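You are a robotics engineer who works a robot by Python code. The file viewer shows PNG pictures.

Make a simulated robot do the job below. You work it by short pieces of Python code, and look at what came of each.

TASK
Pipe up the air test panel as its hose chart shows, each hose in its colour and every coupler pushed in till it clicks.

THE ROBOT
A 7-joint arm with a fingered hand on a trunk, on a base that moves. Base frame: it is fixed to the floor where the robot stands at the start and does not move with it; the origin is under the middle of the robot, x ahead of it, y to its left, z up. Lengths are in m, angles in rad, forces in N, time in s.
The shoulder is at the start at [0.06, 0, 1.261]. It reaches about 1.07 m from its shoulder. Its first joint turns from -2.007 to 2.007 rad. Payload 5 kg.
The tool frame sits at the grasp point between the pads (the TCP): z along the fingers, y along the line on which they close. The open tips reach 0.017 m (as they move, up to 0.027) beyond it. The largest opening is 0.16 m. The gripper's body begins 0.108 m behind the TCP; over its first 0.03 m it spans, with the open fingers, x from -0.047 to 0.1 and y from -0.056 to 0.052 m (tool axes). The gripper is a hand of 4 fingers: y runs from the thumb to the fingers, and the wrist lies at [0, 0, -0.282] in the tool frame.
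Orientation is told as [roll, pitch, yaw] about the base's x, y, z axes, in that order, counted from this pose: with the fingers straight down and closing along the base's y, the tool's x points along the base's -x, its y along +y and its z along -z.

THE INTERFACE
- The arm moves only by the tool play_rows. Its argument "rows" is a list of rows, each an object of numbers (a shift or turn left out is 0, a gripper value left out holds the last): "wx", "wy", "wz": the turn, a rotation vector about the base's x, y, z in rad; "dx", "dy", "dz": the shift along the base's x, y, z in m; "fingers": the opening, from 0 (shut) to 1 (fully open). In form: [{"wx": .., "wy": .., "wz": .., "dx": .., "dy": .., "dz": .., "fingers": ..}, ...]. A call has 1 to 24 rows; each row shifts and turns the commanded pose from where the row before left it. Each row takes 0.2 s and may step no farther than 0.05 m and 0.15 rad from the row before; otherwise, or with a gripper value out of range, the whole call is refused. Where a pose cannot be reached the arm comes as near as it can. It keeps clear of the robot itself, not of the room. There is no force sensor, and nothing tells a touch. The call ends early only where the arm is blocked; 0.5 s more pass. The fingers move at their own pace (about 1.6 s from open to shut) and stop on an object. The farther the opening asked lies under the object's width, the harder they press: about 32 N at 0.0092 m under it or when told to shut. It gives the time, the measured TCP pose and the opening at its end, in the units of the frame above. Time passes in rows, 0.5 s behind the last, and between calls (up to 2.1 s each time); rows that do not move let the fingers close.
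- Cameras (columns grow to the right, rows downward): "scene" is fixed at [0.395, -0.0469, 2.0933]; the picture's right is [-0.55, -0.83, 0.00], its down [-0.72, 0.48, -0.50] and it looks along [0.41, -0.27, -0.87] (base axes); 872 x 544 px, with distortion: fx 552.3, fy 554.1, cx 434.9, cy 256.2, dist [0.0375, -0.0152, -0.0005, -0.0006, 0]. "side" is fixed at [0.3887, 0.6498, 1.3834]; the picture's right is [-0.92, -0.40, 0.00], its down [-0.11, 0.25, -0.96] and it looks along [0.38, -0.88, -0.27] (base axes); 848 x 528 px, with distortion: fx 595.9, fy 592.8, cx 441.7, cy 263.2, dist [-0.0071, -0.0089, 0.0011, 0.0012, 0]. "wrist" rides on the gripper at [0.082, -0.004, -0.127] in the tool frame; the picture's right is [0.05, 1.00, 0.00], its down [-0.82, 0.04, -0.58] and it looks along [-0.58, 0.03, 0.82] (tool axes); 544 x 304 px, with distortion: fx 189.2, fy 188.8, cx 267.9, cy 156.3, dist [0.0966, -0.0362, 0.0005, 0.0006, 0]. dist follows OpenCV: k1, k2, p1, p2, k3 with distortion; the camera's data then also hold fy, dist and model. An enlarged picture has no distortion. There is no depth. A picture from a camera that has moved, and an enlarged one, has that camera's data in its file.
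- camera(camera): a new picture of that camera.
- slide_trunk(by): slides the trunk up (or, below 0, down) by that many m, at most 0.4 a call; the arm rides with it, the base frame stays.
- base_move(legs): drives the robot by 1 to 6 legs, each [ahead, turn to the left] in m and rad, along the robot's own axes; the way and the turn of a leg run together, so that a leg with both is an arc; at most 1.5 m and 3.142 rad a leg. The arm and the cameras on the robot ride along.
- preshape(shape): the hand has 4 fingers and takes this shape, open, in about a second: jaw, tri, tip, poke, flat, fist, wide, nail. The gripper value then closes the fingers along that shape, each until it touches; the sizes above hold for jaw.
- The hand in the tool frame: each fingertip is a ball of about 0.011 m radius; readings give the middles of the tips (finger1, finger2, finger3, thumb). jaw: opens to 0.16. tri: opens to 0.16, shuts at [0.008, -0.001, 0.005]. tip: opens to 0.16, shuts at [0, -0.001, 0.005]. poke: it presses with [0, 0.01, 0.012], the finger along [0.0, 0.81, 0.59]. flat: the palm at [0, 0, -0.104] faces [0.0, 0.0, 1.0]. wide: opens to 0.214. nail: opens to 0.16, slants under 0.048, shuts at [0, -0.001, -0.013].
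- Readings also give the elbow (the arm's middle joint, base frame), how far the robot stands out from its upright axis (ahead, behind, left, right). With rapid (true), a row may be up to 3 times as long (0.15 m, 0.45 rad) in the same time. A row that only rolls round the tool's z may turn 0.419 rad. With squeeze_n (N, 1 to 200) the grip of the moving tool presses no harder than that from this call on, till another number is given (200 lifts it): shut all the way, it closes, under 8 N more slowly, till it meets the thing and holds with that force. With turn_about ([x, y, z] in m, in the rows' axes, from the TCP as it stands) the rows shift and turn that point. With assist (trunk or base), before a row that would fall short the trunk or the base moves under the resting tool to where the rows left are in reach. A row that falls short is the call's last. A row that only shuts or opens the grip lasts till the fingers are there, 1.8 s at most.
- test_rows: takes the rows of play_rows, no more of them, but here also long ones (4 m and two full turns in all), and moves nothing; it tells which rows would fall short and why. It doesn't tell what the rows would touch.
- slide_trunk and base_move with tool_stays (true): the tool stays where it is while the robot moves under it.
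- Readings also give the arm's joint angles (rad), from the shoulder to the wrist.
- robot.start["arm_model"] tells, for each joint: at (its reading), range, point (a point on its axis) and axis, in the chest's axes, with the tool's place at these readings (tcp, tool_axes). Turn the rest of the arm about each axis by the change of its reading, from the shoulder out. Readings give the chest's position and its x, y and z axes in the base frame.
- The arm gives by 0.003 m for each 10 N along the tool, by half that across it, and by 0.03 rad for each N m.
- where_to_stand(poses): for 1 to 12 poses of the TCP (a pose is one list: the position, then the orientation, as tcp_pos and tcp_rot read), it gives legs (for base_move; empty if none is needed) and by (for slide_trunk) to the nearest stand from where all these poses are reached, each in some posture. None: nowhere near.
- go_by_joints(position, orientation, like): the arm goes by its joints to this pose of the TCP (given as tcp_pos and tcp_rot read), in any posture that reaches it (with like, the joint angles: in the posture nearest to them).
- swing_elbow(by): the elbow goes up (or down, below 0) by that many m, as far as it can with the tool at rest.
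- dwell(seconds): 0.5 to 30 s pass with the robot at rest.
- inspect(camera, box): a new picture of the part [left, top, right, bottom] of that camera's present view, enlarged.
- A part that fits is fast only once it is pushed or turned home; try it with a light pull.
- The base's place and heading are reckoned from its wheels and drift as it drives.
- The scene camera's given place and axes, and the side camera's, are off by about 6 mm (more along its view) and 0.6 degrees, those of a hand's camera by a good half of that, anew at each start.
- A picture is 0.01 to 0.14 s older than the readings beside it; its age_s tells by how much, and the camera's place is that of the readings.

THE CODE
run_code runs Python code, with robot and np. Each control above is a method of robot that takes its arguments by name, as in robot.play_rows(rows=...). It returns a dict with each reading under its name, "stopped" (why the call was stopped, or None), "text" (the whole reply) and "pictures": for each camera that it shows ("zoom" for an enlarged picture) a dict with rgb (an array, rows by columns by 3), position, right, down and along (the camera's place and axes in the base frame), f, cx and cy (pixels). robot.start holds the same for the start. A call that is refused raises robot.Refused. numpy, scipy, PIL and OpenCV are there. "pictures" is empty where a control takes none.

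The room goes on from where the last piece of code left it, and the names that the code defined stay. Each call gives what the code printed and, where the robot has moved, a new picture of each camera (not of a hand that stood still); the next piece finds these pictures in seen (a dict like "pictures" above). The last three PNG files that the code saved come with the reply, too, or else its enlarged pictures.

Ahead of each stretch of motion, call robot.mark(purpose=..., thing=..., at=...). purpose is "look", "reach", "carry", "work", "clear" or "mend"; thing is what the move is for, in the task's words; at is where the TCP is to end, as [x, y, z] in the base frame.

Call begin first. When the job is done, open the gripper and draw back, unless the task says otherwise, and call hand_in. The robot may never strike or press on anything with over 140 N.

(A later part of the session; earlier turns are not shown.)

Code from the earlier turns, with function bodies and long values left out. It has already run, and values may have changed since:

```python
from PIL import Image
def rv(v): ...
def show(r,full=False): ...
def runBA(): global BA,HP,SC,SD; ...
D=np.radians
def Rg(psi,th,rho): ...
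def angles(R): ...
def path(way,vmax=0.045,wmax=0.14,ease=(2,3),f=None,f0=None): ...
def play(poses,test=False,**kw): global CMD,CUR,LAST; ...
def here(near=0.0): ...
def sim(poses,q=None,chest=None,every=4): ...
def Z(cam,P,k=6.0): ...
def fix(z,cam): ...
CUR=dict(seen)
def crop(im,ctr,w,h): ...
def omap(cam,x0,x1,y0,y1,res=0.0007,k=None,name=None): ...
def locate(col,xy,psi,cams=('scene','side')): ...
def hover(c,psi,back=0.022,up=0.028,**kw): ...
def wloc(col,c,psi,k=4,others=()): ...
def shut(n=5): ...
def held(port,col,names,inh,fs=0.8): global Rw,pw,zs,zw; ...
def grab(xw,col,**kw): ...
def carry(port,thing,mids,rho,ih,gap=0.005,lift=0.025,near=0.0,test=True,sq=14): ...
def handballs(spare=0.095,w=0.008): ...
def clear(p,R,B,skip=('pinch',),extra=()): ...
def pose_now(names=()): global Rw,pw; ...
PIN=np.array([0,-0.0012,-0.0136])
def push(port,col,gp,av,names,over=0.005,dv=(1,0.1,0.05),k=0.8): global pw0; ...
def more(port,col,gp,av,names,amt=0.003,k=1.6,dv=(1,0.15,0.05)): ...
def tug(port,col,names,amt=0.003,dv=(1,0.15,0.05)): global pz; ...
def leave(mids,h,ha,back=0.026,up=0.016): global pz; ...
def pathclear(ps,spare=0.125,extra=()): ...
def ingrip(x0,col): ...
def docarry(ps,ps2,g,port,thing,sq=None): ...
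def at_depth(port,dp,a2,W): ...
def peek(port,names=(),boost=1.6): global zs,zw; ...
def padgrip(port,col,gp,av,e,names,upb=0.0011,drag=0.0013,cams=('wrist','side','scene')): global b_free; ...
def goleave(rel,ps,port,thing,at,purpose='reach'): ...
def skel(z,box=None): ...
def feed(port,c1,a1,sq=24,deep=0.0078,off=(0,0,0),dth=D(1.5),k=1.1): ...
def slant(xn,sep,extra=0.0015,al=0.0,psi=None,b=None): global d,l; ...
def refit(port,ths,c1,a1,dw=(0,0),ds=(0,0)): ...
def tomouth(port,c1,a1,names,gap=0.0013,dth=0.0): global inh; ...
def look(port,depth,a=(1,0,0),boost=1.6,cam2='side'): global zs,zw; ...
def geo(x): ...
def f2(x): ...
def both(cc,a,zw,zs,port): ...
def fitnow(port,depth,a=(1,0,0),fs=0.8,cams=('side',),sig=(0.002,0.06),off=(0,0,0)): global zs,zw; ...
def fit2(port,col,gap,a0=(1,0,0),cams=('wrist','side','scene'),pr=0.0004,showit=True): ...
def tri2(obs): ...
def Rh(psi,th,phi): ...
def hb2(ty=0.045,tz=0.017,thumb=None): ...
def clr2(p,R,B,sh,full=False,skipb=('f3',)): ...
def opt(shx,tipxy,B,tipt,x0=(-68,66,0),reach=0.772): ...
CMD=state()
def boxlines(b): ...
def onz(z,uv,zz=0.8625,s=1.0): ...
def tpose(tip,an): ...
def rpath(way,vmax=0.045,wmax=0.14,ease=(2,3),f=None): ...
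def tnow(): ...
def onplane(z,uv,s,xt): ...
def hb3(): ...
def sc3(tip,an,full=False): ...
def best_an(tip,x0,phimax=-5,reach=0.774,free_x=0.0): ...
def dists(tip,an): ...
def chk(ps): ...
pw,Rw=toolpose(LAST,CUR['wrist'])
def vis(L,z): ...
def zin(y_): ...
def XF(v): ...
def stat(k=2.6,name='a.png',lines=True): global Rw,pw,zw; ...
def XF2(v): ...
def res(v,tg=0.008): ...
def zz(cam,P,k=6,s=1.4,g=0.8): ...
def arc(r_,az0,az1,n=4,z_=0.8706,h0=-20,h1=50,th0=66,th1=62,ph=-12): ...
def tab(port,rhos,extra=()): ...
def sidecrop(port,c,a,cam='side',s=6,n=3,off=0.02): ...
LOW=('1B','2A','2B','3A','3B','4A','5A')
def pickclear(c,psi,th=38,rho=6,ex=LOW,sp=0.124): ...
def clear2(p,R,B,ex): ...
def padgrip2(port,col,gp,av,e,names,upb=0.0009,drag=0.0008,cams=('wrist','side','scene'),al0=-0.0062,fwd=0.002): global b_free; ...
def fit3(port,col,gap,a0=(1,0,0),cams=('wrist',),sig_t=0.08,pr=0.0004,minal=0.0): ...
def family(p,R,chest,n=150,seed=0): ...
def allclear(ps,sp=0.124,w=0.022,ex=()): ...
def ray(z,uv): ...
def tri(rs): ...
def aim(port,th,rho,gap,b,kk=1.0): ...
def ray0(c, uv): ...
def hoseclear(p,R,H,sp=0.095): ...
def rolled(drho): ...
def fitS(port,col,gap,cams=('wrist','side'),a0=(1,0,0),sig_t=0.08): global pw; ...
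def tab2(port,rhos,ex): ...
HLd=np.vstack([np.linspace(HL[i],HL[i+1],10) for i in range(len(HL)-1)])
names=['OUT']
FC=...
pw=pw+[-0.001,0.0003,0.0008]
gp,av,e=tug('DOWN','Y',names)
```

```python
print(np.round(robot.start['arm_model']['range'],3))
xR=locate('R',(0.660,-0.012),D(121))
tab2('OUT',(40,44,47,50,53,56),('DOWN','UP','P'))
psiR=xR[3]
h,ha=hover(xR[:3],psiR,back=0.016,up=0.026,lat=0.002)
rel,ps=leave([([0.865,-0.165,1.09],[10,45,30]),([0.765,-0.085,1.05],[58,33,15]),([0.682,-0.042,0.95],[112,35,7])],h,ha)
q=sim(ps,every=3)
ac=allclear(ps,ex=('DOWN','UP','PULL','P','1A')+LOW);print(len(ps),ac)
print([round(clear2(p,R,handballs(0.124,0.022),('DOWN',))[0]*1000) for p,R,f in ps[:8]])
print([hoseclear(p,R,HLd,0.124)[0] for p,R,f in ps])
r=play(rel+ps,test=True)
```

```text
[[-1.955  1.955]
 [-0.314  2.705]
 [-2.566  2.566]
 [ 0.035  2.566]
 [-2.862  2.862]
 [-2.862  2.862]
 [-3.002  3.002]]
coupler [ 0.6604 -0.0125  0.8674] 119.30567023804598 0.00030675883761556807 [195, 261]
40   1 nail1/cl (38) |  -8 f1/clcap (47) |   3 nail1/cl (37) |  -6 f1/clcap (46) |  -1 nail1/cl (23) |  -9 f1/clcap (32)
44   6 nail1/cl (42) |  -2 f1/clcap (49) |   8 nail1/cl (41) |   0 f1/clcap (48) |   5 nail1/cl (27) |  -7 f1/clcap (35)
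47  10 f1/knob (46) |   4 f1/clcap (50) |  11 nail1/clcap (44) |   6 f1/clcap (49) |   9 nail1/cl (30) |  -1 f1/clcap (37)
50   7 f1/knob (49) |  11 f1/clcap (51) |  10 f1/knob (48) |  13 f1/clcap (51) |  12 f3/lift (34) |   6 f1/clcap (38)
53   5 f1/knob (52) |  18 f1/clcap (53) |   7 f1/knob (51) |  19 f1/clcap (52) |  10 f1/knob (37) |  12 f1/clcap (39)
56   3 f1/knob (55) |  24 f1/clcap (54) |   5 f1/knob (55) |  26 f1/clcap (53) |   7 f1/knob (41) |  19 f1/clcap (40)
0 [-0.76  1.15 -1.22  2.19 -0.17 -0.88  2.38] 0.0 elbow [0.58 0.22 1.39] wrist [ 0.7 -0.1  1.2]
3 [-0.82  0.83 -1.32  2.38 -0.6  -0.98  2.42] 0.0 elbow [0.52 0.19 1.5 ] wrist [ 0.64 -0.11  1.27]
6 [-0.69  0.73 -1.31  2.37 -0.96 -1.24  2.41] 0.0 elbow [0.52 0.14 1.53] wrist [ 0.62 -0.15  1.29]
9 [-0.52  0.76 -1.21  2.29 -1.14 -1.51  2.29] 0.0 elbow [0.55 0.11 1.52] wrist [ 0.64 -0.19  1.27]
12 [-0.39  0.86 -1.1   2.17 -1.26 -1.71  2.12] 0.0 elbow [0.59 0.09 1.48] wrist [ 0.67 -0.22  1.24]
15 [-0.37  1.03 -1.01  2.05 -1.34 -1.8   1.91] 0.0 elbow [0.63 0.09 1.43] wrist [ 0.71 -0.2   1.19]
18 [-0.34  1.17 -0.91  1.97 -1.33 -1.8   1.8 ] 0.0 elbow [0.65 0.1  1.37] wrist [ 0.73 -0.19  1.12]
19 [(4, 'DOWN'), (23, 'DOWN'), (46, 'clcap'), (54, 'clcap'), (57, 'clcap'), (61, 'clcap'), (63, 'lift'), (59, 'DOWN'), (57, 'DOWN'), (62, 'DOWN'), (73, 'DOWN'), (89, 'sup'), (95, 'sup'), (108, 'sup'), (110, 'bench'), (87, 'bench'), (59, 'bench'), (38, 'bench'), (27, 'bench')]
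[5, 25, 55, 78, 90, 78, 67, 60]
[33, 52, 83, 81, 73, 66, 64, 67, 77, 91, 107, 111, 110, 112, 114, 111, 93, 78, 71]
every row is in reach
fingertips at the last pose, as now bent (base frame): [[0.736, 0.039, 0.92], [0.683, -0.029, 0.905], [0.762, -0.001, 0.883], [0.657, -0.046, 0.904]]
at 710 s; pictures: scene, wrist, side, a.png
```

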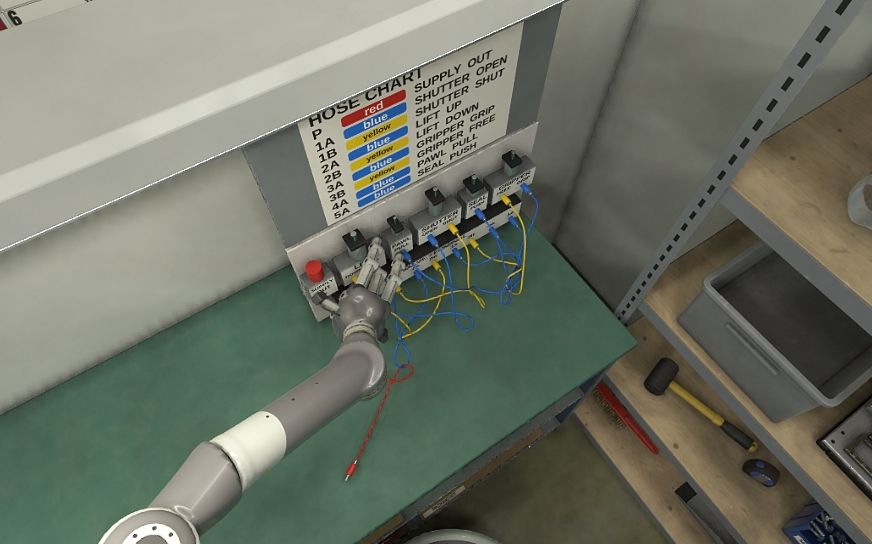

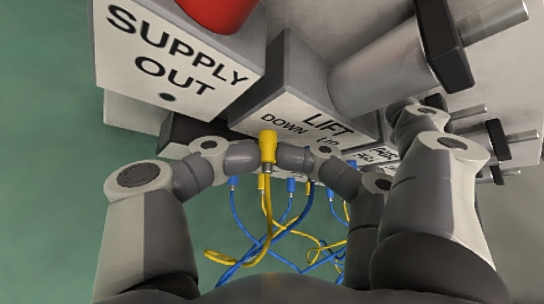

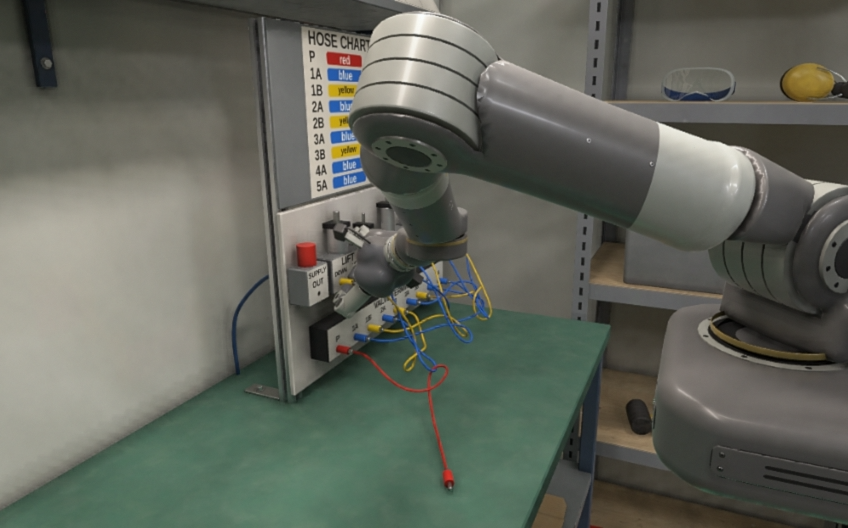

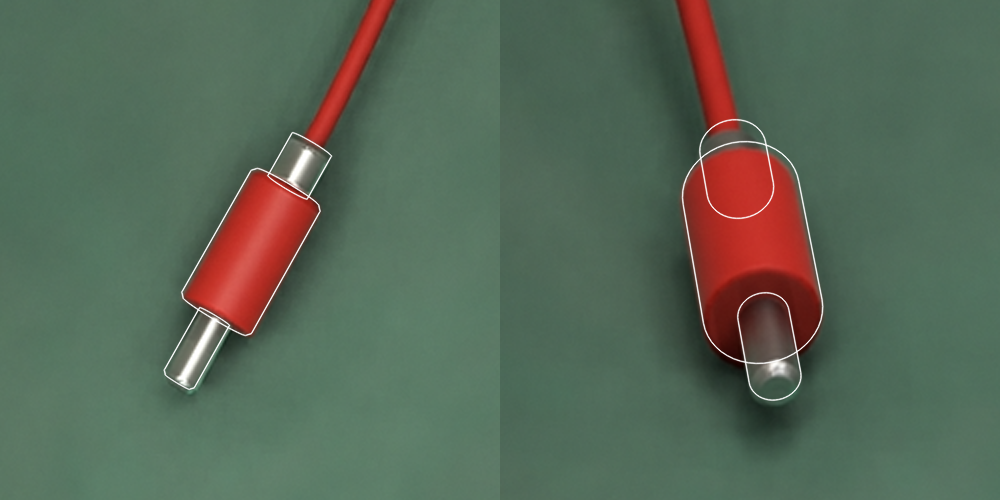

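```python
goleave(rel,ps,'DOWN','red hose coupler for SUPPLY OUT',xR[:3]); xw,z=wloc('R',xR[:3],psiR,3.5)
```

```text
t 714.6 stop None tcp [ 0.6684 -0.0287  0.894 ] rot [ 0.132  0.66  -0.979] w 0.0223
 tips [[0.03, 0.1218, -0.013], [-0.0002, 0.022, -0.011], [-0.0303, 0.1203, -0.0098], [-0.0001, -0.0237, -0.0142]]
 q [-0.347, 1.187, -0.92, 1.969, -1.311, -1.822, 1.805] elbow [0.6483, 0.0982, 1.3687] chest [0.2348, 0.001, 1.2456]
cmd-meas [0.7157 0.4015 1.6411] [119.1797  38.0718   6.0018]
coupler [ 0.6612 -0.0114  0.8674] 120.44076901748366 0.00018225562171985164 [270]
at 715 s; pictures: scene, wrist, side, a.png
```

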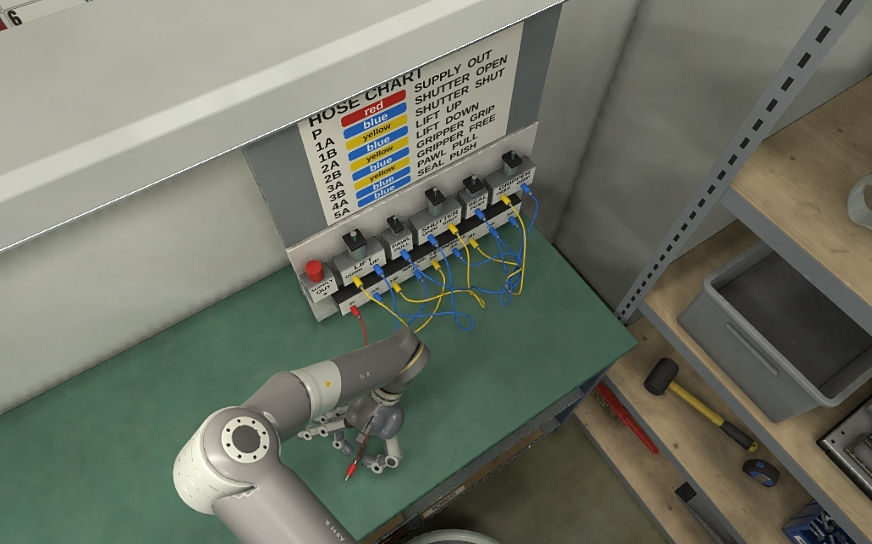

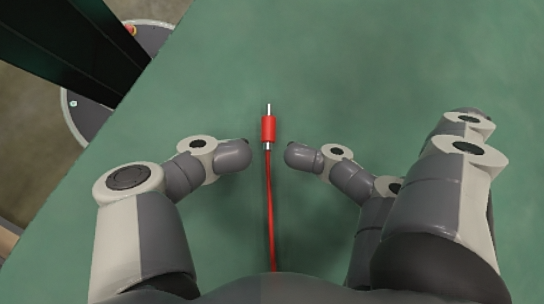

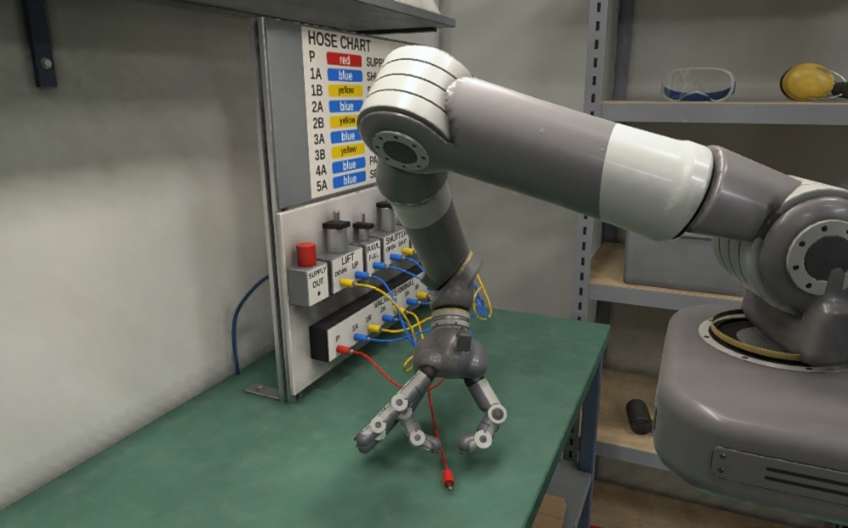

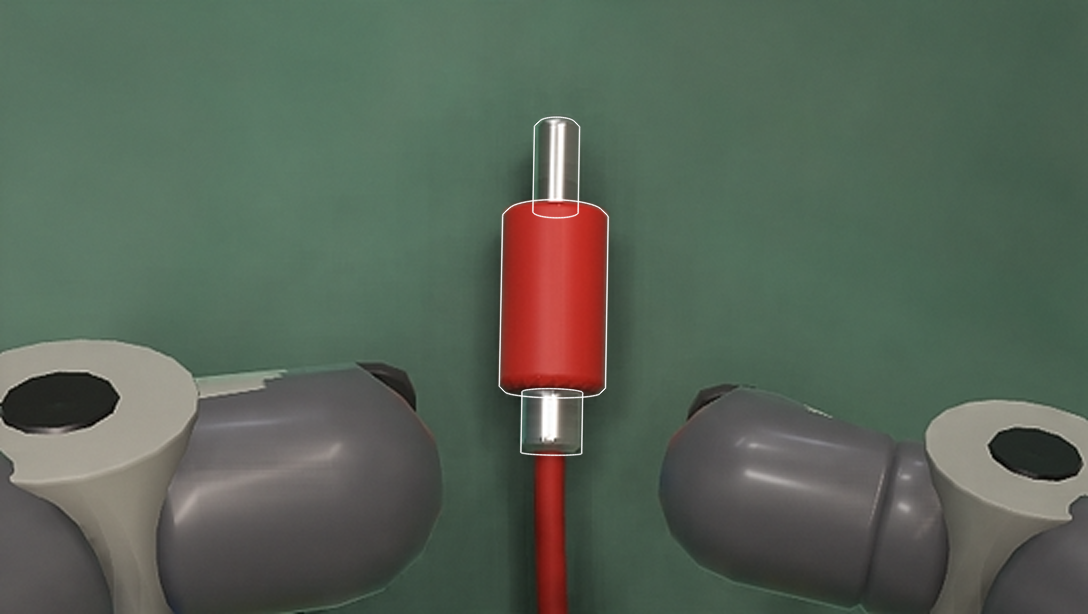

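```python
xw,inh,perp,ax=grab(xw,'R',lat=0.0012,back0=0.008,back=-0.0003,h=0.0052)
if -0.003<perp<-0.0002:
    shut(6); inh=ingrip(xw,'R'); print(inh)
```

```text
q end [-0.3808  1.2265 -0.8877  1.9811 -1.2802 -1.7824  1.7613] 1.8153365781304128e-05
t 716.0 stop None tcp [ 0.6609 -0.013   0.867 ] rot [ 0.137  0.66  -0.96 ] w 0.0223
 tips [[0.03, 0.1218, -0.013], [-0.0002, 0.022, -0.011], [-0.0297, 0.1215, -0.012], [-0.0001, -0.0237, -0.0142]]
 q [-0.375, 1.236, -0.888, 1.976, -1.267, -1.791, 1.761] elbow [0.6502, 0.1085, 1.3485] chest [0.2328, -0.0012, 1.2461]
coupler [ 0.6616 -0.0104  0.8674] 120.31580430676478 0.00016638056232785023 [324]
in hand mm [1.4566 1.3581 0.8853] [ 0.7868 -0.0026  0.6171] tcp z 0.8670515184489944 cmd-meas [0.2774 1.6949 0.7896] [120.1684  38.1239   6.2058]
below TCP mm -0.202388425108621 ahead mm 1.6890068049050797
width 0.0041 t 717.7
in hand [ 1.1498 -2.5174  0.6349] [ 0.7887 -0.      0.6148]
(array([ 0.0006, -0.0025,  0.0018]), array([0.8297, 0.012 , 0.5583]))
at 718 s; pictures: scene, wrist, side, a.png
```

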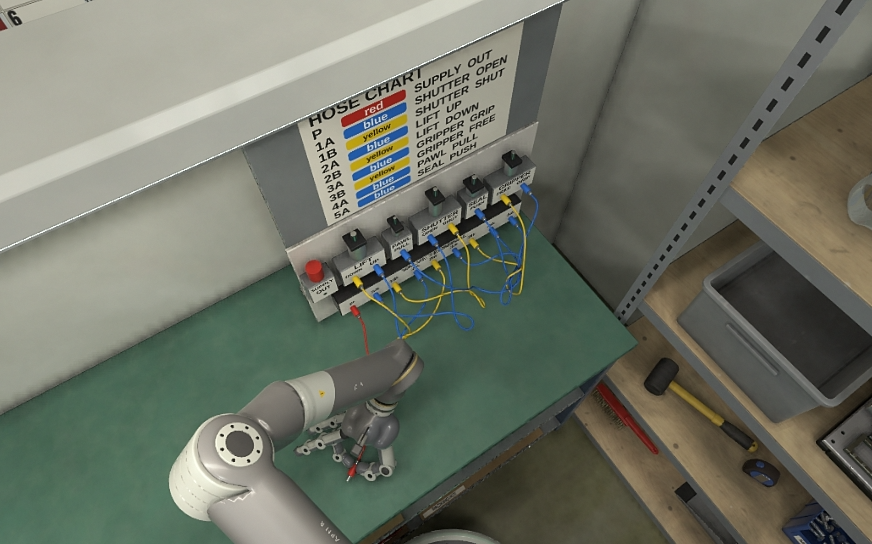

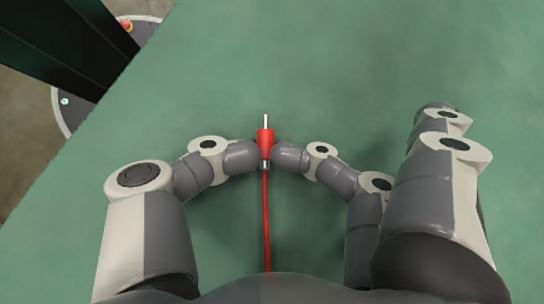

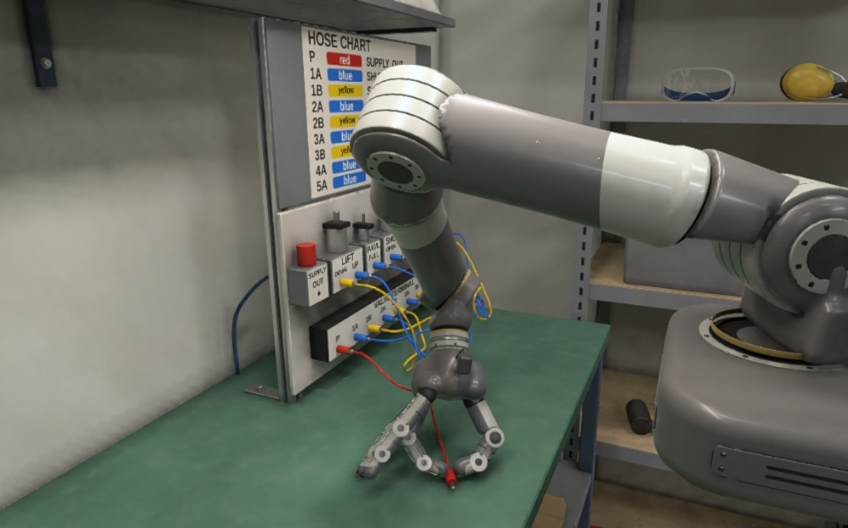

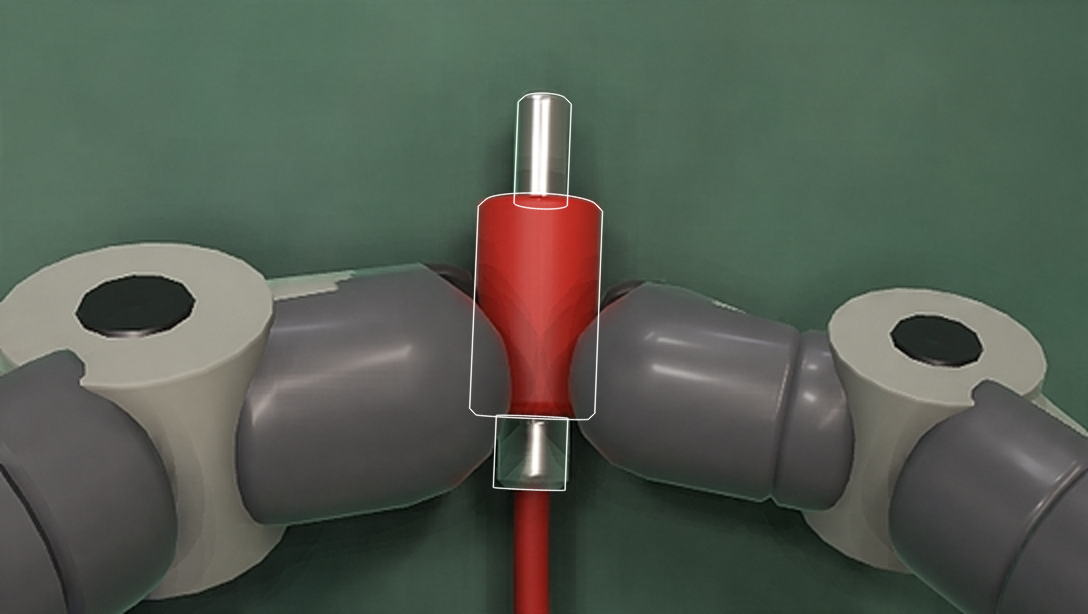

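```python
cp=fix(CUR['side'],'side')['position']
def rayclr(p,R,P):
    v=(cp-P)/np.linalg.norm(cp-P);o=[]
    for c,r in ((np.array([0,0,-0.135]),0.055),(np.array([0,-0.071,-0.058]),0.019)):
        w=p+R@c-P;o.append(round((np.linalg.norm(w-(w@v)*v)-r)*1000,1))
    return o
print('PULL',rayclr(np.array([0.9222,-0.326,1.0664]),Rg(D(1),D(30.3),D(47)),HP['PULL']))
print('PULL far',rayclr(np.array([0.9182,-0.3268,1.0661]),Rg(D(1),D(33.3),D(47)),HP['PULL']))
print('P',rayclr(np.array([0.9217,-0.1841,0.9475]),Rg(D(.8),D(33.8),D(34.5)),HP['P']))
print('DOWN',rayclr(np.array([0.9227,-0.2073,1.0644]),Rg(D(.8),D(33.5),D(33.5)),HP['DOWN']))
for th in (30,33,36):
    for rho in (40,42,44,46,48):
        R=Rg(D(.8),D(th),D(rho));p=HP['OUT']+[-0.025,0,0]-R@np.array([-0.0005,-0.0022,0.003])
        c=clear(p+[0.009,0,0],R,handballs(0.095),extra=('DOWN',))
        print(th,rho,rayclr(p,R,HP['OUT']),round(c[0]*1000,1),c[1:])
```

```text
PULL [np.float64(7.5), np.float64(23.5)]
PULL far [np.float64(12.7), np.float64(26.9)]
P [np.float64(11.7), np.float64(19.8)]
DOWN [np.float64(23.1), np.float64(9.9)]
30 40 [np.float64(7.1), np.float64(16.9)] 0.7 ('nail1', 'cl')
30 42 [np.float64(3.3), np.float64(19.7)] 3.4 ('nail1', 'cl')
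30 44 [np.float64(-0.6), np.float64(22.5)] 6.2 ('nail1', 'cl')
30 46 [np.float64(-4.5), np.float64(25.2)] 9.1 ('nail1', 'cl')
30 48 [np.float64(-8.4), np.float64(27.9)] 7.9 ('f1', 'knob')
33 40 [np.float64(8.3), np.float64(18.1)] 1.8 ('nail1', 'cl')
33 42 [np.float64(4.7), np.float64(20.8)] 4.5 ('nail1', 'cl')
33 44 [np.float64(1.0), np.float64(23.6)] 7.3 ('nail1', 'cl')
33 46 [np.float64(-2.7), np.float64(26.3)] 9.6 ('nail1', 'clcap')
33 48 [np.float64(-6.4), np.float64(28.9)] 9.5 ('f1', 'knob')
36 40 [np.float64(10.1), np.float64(19.5)] 2.9 ('nail1', 'cl')
36 42 [np.float64(6.7), np.float64(22.2)] 5.7 ('nail1', 'cl')
36 44 [np.float64(3.3), np.float64(24.9)] 8.4 ('nail1', 'clcap')
36 46 [np.float64(-0.1), np.float64(27.6)] 10.1 ('nail1', 'clcap')
36 48 [np.float64(-3.5), np.float64(30.2)] 11.3 ('f1', 'knob')
at 718 s; pictures: none, as the robot has not moved
```

```python
mids=[([0.690,-0.045,0.94],[108,35,7]),([0.775,-0.085,1.02],[55,32,20])]
ps,ps2,g=carry('OUT','',mids,D(41),inh,near=2.1)
q=sim(ps+ps2)
ac=allclear(ps+ps2,sp=0.097,w=0.008,ex=('DOWN','UP','PULL','P','1A')+LOW);print(ac)
hc=[hoseclear(p,R,HLd)[0] for p,R,f in ps+ps2];print(hc)
r=play(ps+ps2,test=True)
if min(c[0] for c in ac[2:])>3 and 'every row' in r['text']:
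    robot.mark(purpose='carry',thing='red hose coupler to port SUPPLY OUT',at=g.tolist())
    play(ps[:5]); play(ps[5:],squeeze_n=10); r=play(ps2); show(r)
    names=['OUT']
    c1,a1=held('OUT','R',names,inh); sidecrop('OUT',c1,a1)
```

```text
18 5
0 [-0.39  1.21 -0.9   1.99 -1.28 -1.8   1.78] 0.0 elbow [0.65 0.11 1.36] wrist [ 0.73 -0.17  1.1 ]
4 [-0.35  1.01 -1.02  2.09 -1.25 -1.77  2.  ] 0.0 elbow [0.62 0.08 1.44] wrist [ 0.7  -0.22  1.19]
8 [-0.48  0.84 -1.13  2.3  -1.03 -1.52  2.15] 0.0 elbow [0.57 0.11 1.49] wrist [ 0.63 -0.19  1.23]
12 [-0.81  0.81 -1.26  2.42 -0.75 -1.06  2.28] 0.0 elbow [0.52 0.18 1.5 ] wrist [ 0.63 -0.1   1.25]
16 [-1.03  0.95 -1.24  2.24 -0.78 -0.29  2.54] 0.0 elbow [0.49 0.26 1.46] wrist [0.7  0.   1.25]
20 [-0.93  0.91 -1.11  2.09 -0.9  -0.07  2.55] 0.0 elbow [0.51 0.23 1.47] wrist [0.75 0.01 1.24]
22 [-0.9   0.9  -1.08  2.06 -0.91 -0.05  2.55] 0.0 elbow [0.52 0.22 1.47] wrist [0.76 0.01 1.24]
[(-3, 'bench'), (18, 'bench'), (42, 'bench'), (64, 'bench'), (84, 'bench'), (101, 'bench'), (111, 'P'), (103, 'sup'), (88, 'sup'), (78, 'sup'), (68, 'DOWN'), (61, 'DOWN'), (55, 'DOWN'), (50, 'DOWN'), (47, 'lift'), (44, 'lift'), (42, 'lift'), (38, 'clcap'), (28, 'clcap'), (19, 'clcap'), (12, 'clcap'), (8, 'clcap'), (7, 'clcap')]
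[75, 83, 91, 93, 87, 83, 80, 79, 81, 88, 83, 72, 64, 61, 60, 61, 64, 66, 62, 57, 54, 52, 51]
every row is in reach
fingertips at the last pose, as now bent (base frame): [[0.942, -0.209, 1.154], [0.911, -0.141, 1.081], [0.889, -0.233, 1.136], [0.91, -0.118, 1.064]]
t 723.5 stop None tcp [ 0.9181 -0.1378  1.0665] rot [ 0.807  0.432 -2.718] w 0.0036
 tips [[0.0295, 0.0953, 0.0047], [0.0002, 0.0121, -0.011], [-0.0303, 0.0936, 0.0034], [-0.0001, -0.0167, -0.0132]]
 q [-0.899, 0.908, -1.086, 2.066, -0.812, -0.058, 2.456] elbow [0.5155, 0.2252, 1.4718] chest [0.2334, 0.0012, 1.2479]
OUT [  5.7 -11.7] | 
tip-hole mm [-5.5793 -0.4695 -1.1847] axis [0.9975 0.0608 0.0363] in hand [-0.2636 -2.4281  3.969 ] [ 0.8644 -0.0124  0.5026] cmd-meas [1.4634 0.3693 0.3958] pnp 1.5
at 724 s; pictures: scene, wrist, side, a.png, b.png
```

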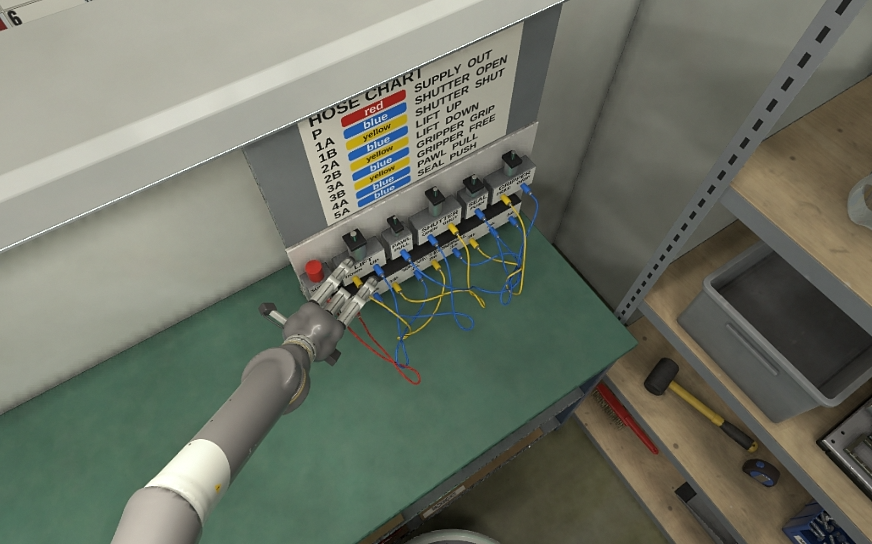

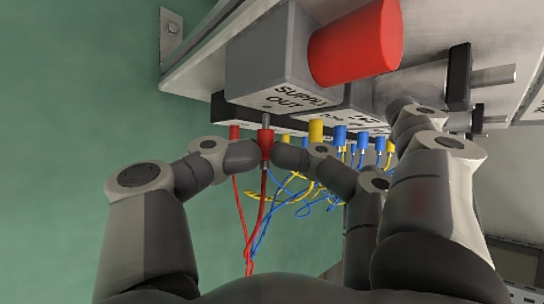

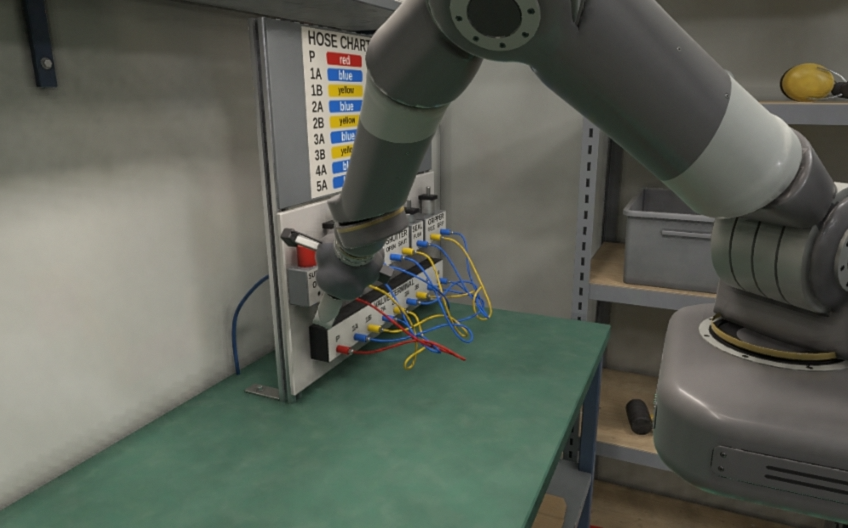

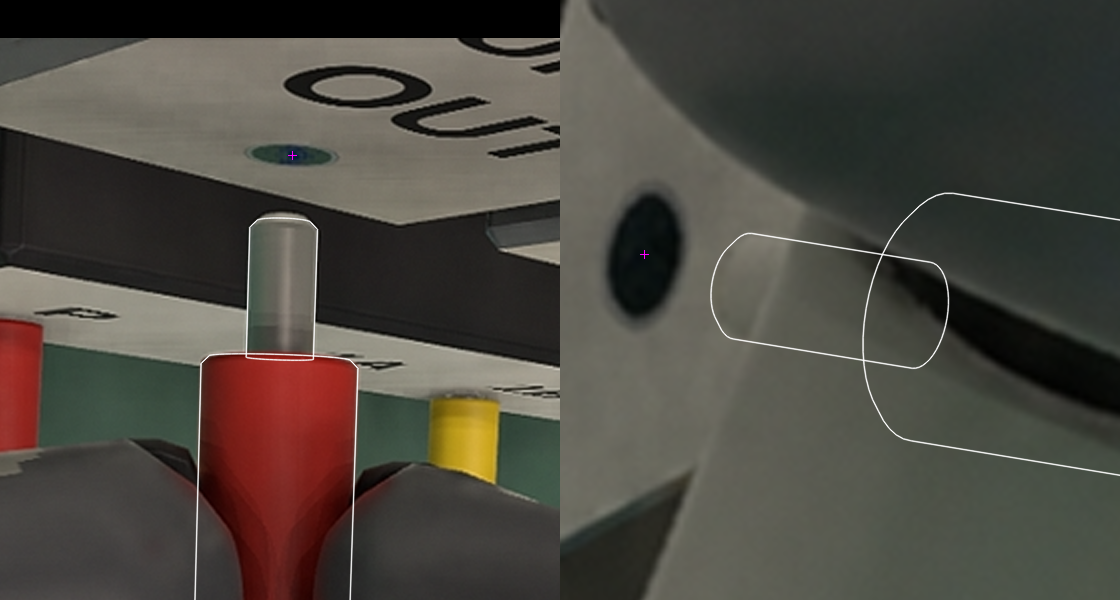

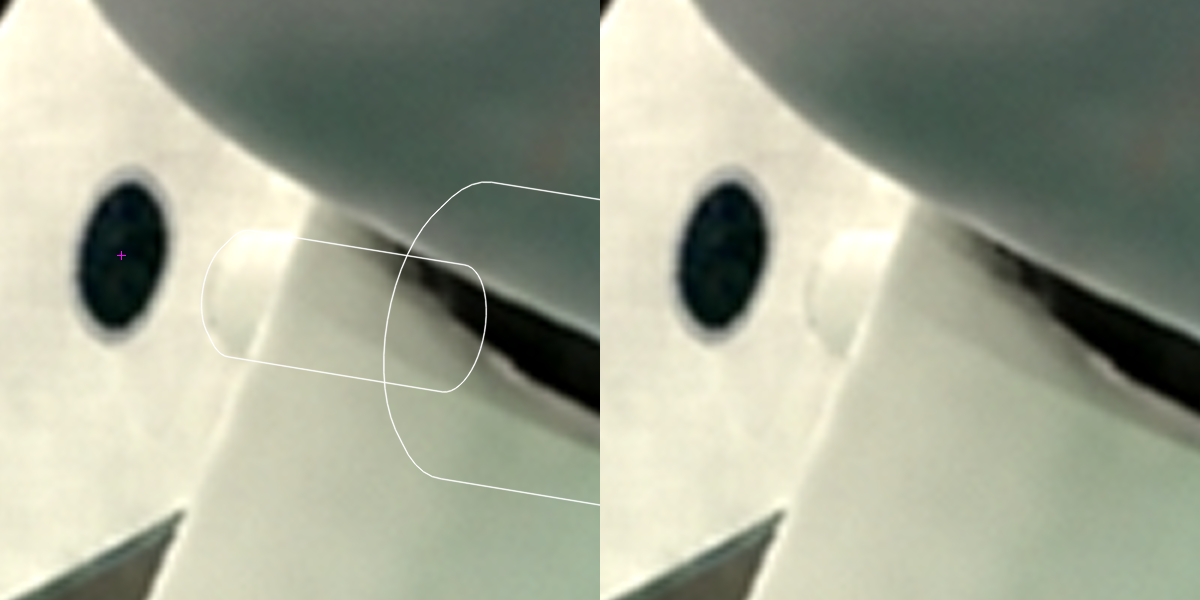

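```python
tip=c1+a1*0.024+[0,0.0001,0.0001]
th=D(31.3);av=Rw@np.array([np.cos(th),-0.012,np.sin(th)]);av/=np.linalg.norm(av);print(av)
c2=tip-av*0.024
c1,a1=tomouth('OUT',c2,av,names,gap=0.0018,dth=D(1.0)); sidecrop('OUT',c1,a1)
```

```text
[0.9986 0.0476 0.0218]
clear (np.float64(0.00041109882851459497), 'nail1', 'clcap')
t 724.4 stop None tcp [ 0.9212 -0.1383  1.0665] rot [ 0.81   0.441 -2.707] w 0.0036
 tips [[0.0295, 0.0953, 0.0047], [0.0002, 0.0121, -0.011], [-0.0303, 0.0936, 0.0034], [-0.0001, -0.0167, -0.0132]]
 q [-0.904, 0.929, -1.103, 2.068, -0.791, -0.091, 2.466] elbow [0.5161, 0.2293, 1.4673] chest [0.2337, 0.0009, 1.2479]
[ 0.911  34.338  40.9964]
OUT [  1.7 -12.9] | 
cmd-meas [1.816  0.5736 0.7001]
tip-hole mm [-2.1489 -0.4182 -0.4519] axis [0.9978 0.057  0.033 ]
at 724 s; pictures: scene, wrist, side, a.png, b.png
```

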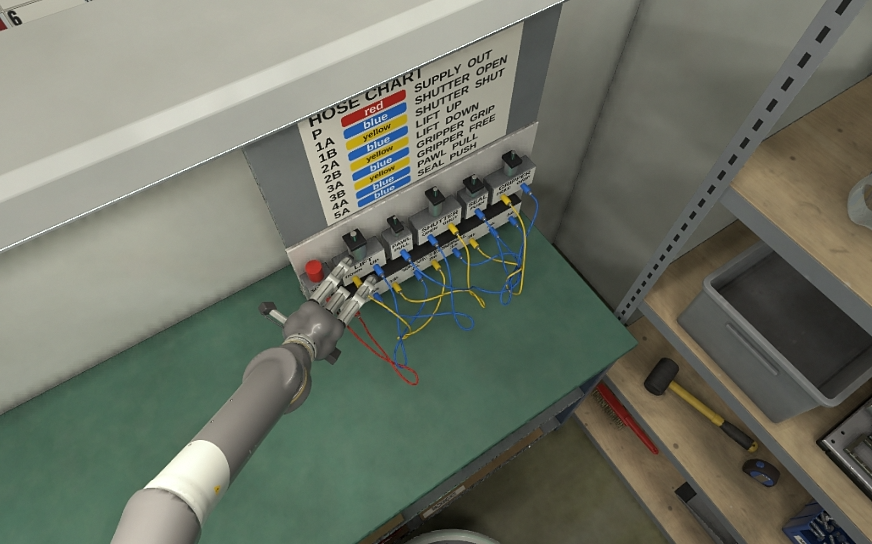

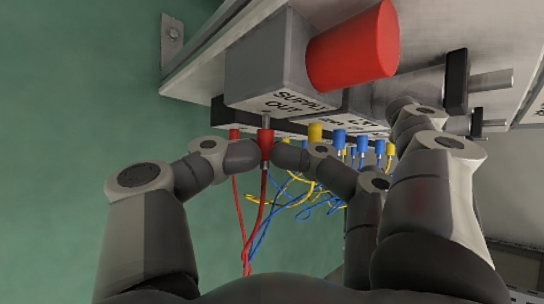

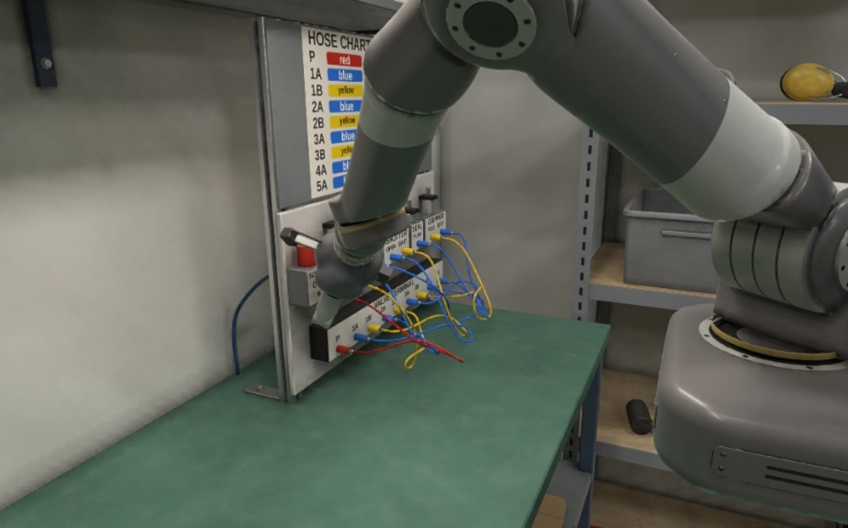

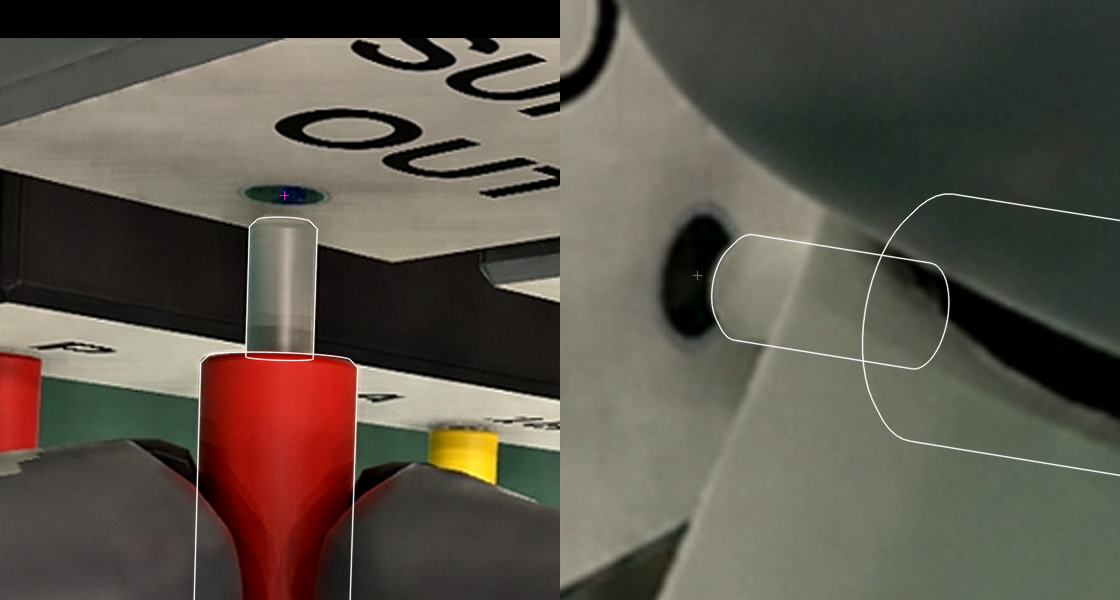

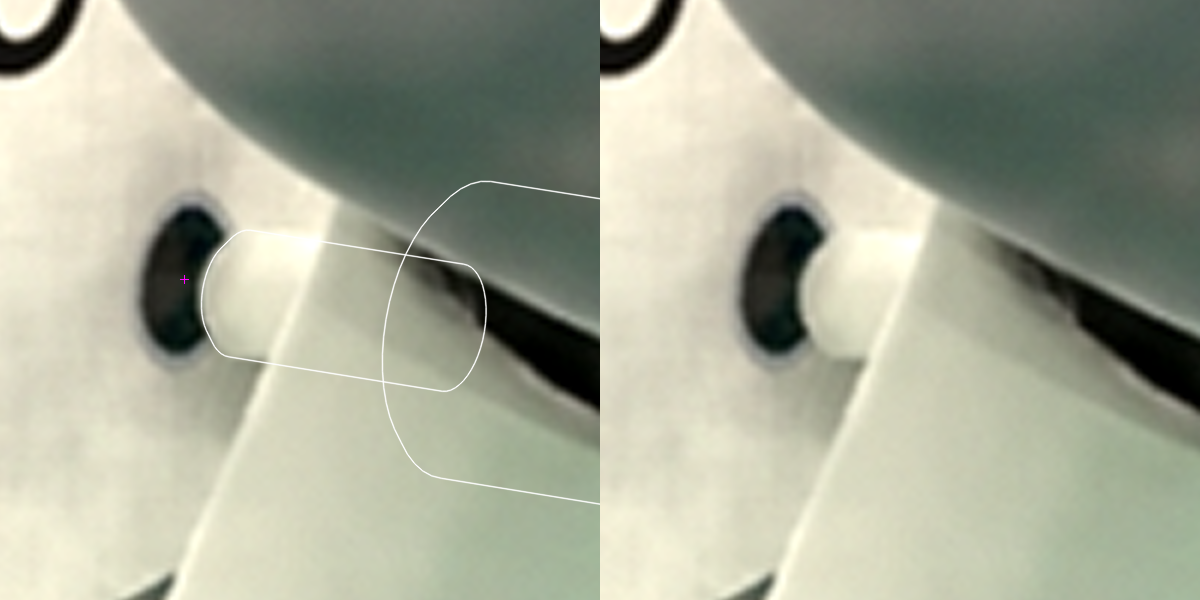

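```python
R1=Rg(*(here()[1]+[0,D(1.5),0]));sd=a1*0.025;sd[0]=0
c=clear(pw+[0.0085,0.0004,0.0004]+sd,R1,handballs(0.095),extra=('DOWN',));print(c)
if c[0]>0.001:
    feed('OUT',c1,a1,sq=22,deep=0.007,dth=D(1.5),k=1.0)
    pose_now(()); look('OUT',0.005)
```

```text
(np.float64(0.0050052289345113975), 'nail1', 'cl')
t 726.4 stop None tcp [ 0.9286 -0.1356  1.0674] rot [ 0.822  0.457 -2.686] w 0.0028
 tips [[0.0296, 0.0949, 0.0041], [0.0008, 0.011, -0.0109], [-0.0298, 0.0952, 0.0052], [-0.0001, -0.0167, -0.0132]]
 q [-0.92, 0.972, -1.134, 2.061, -0.815, -0.145, 2.546] elbow [0.5193, 0.2387, 1.4514] chest [0.2335, 0.0007, 1.2478]
cmd-meas [2.3503 0.107  0.8302]
in hand [-1.6138 -1.9718  3.0356]
at 726 s; pictures: scene, wrist, side, a.png
```

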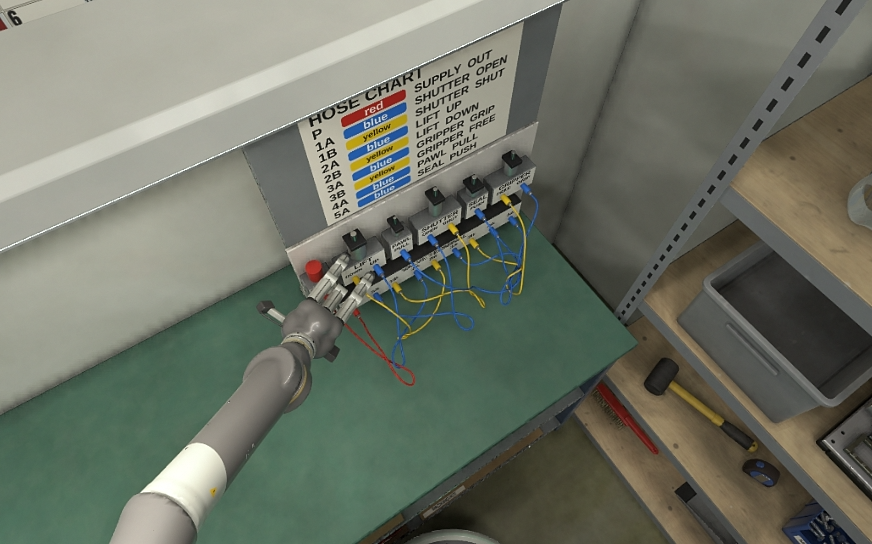

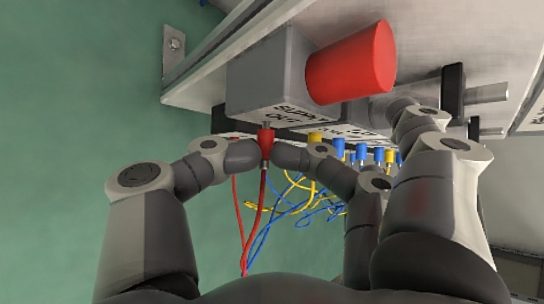

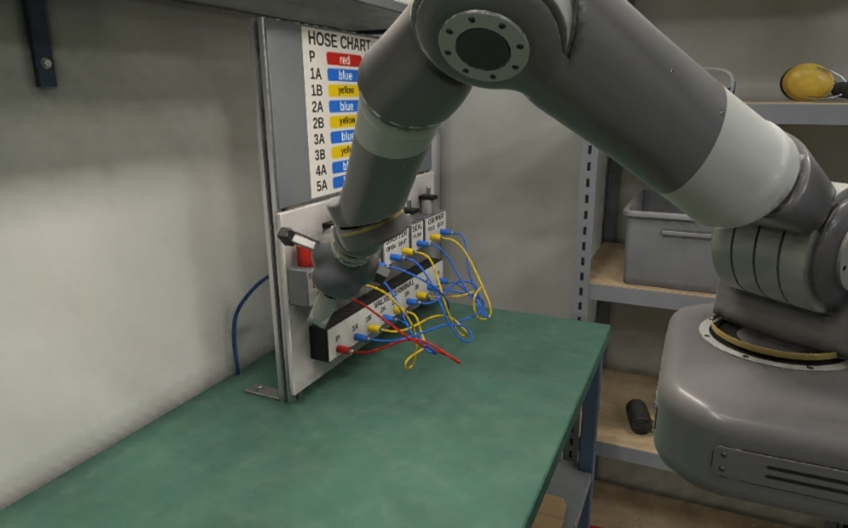

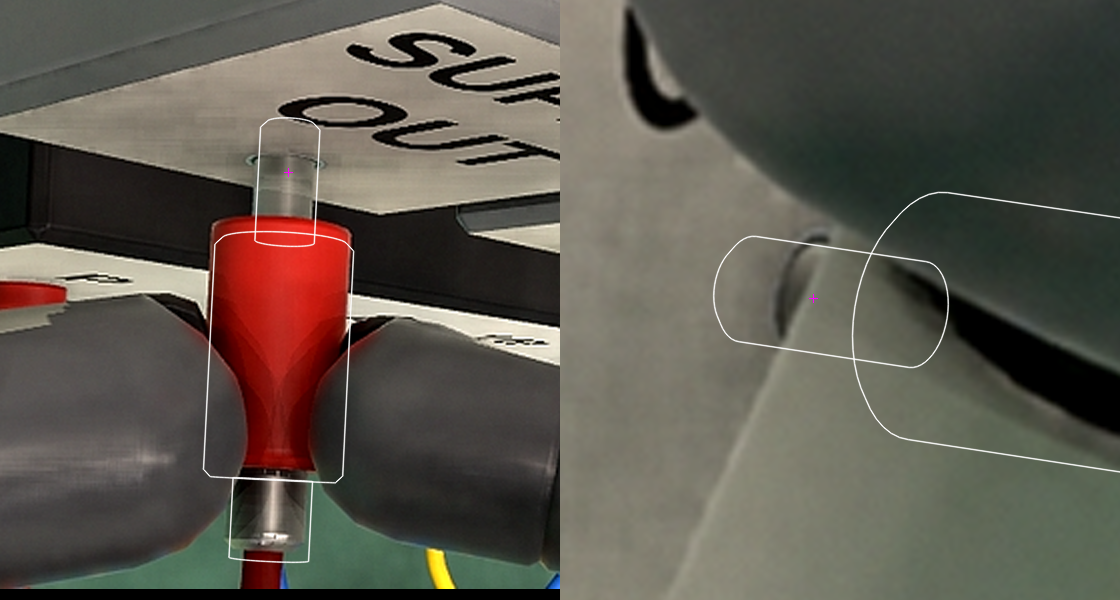

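```python
bb=np.array([0.003,0.0005,0.0008]);p0,a0=here();Rc=CMD[1]
def rolled(port,drho):
    W=rv(np.array([-drho,0,0]));ctr=HP[port]+bb;return ctr+W@(p0-ctr),W@Rc
p1,R1=rolled('OUT',D(4));p2,R2=rolled('OUT',D(7.5));print(np.degrees(angles(R1)),np.degrees(angles(R2)))
assert angles(R2)[2]>a0[2]
o=0.020/0.16;p2=p2-[0.0008,0,0]
a=np.array([0,D(52),D(52)]);g=HP['OUT']+[-0.0063-0.0185,0,-0.0013]-Rg(*a)@PIN+[0.0013,0.0008,0.0012]
ps=[(p1,R1,None),(p2,R2,o)]+path([(p2,angles(R2)),(g,a)],vmax=0.007,wmax=0.10,ease=(1,1),f=o)
ac=allclear([(p-bb*[0.6,1,1],R,f) for p,R,f in ps],ex=('DOWN','UP'));print(ac,allclear([(p-bb*[0.6,1,1],R,f) for p,R,f in ps],sp=0.1,ex=('DOWN','UP')));q=sim(ps,every=2)
```

```text
[ 0.9723 35.7482 44.9959] [ 1.0376 35.6586 48.4953]
[(3, 'clcap'), (11, 'clcap'), (11, 'clcap'), (12, 'clcap'), (12, 'clcap'), (12, 'clcap')] [(6, 'clcap'), (12, 'clcap'), (13, 'clcap'), (13, 'clcap'), (14, 'sup'), (14, 'sup')]
0 [-0.96  1.04 -1.17  2.06 -0.79 -0.13  2.54] 0.0 elbow [0.52 0.26 1.43] wrist [0.76 0.02 1.23]
2 [-1.04  1.21 -1.26  2.08 -0.68 -0.24  2.59] 0.0 elbow [0.51 0.3  1.37] wrist [0.75 0.03 1.21]
4 [-1.09  1.53 -1.36  2.17 -0.27 -0.61  2.63] 0.0 elbow [0.51 0.33 1.25] wrist [0.72 0.   1.18]
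5 [-1.09  1.59 -1.37  2.19 -0.16 -0.69  2.62] 0.0 elbow [0.51 0.32 1.23] wrist [ 0.71 -0.01  1.17]
at 726 s; pictures: none, as the robot has not moved
```

```python
r=play(ps);show(r)
pose_now(()); pw=pw+[-0.001,0,0]
Image.fromarray(np.hstack([crop(zz(k,HP['OUT']+[-0.015,0,0],6,2),np.array(Z(k,HP['OUT']+[-0.015,0,0],6)['rgb'].shape[1::-1]),500,500) for k in ('side','scene')])).save('b.png')
gp,av,e=fitS('OUT','R',0.0063,('wrist','side','scene'))
```

```text
t 728.0 stop None tcp [ 0.9354 -0.1437  1.0599] rot [ 1.123  0.512 -2.354] w 0.021
 tips [[0.0299, 0.1241, -0.0142], [0.0, 0.0206, -0.0119], [-0.0294, 0.1209, -0.0112], [0.0001, -0.0234, -0.0146]]
 q [-1.079, 1.564, -1.353, 2.189, -0.141, -0.67, 2.571] elbow [0.5091, 0.3255, 1.242] chest [0.2334, 0.0013, 1.2477]
cmd-meas [-0.7545  0.5648 -0.2062]
gap 6.1 yaw -1.0 pitch 2.4 inplane 0.7| pinch-axis up 0.4 y 0.9 along -5.3| pinch-hole [-23.425    0.2476  -0.1753] nuis [ 0.9634 -0.9734 -0.0256  0.1071 -0.002   0.0011] [408, 153, 6]
gap 6.1 yaw -1.0 pitch 2.5 inplane 0.8| pinch-axis up 0.1 y 0.0 along -6.3| pinch-hole [-24.3813   0.571   -1.1009] nuis [ 0.0116 -0.0094 -0.0265  0.0944  0.      0.    ] [407, 153, 1]
cmd-meas [1.211  0.2369 0.7302]
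at 728 s; pictures: scene, wrist, side, b.png, a.png
```

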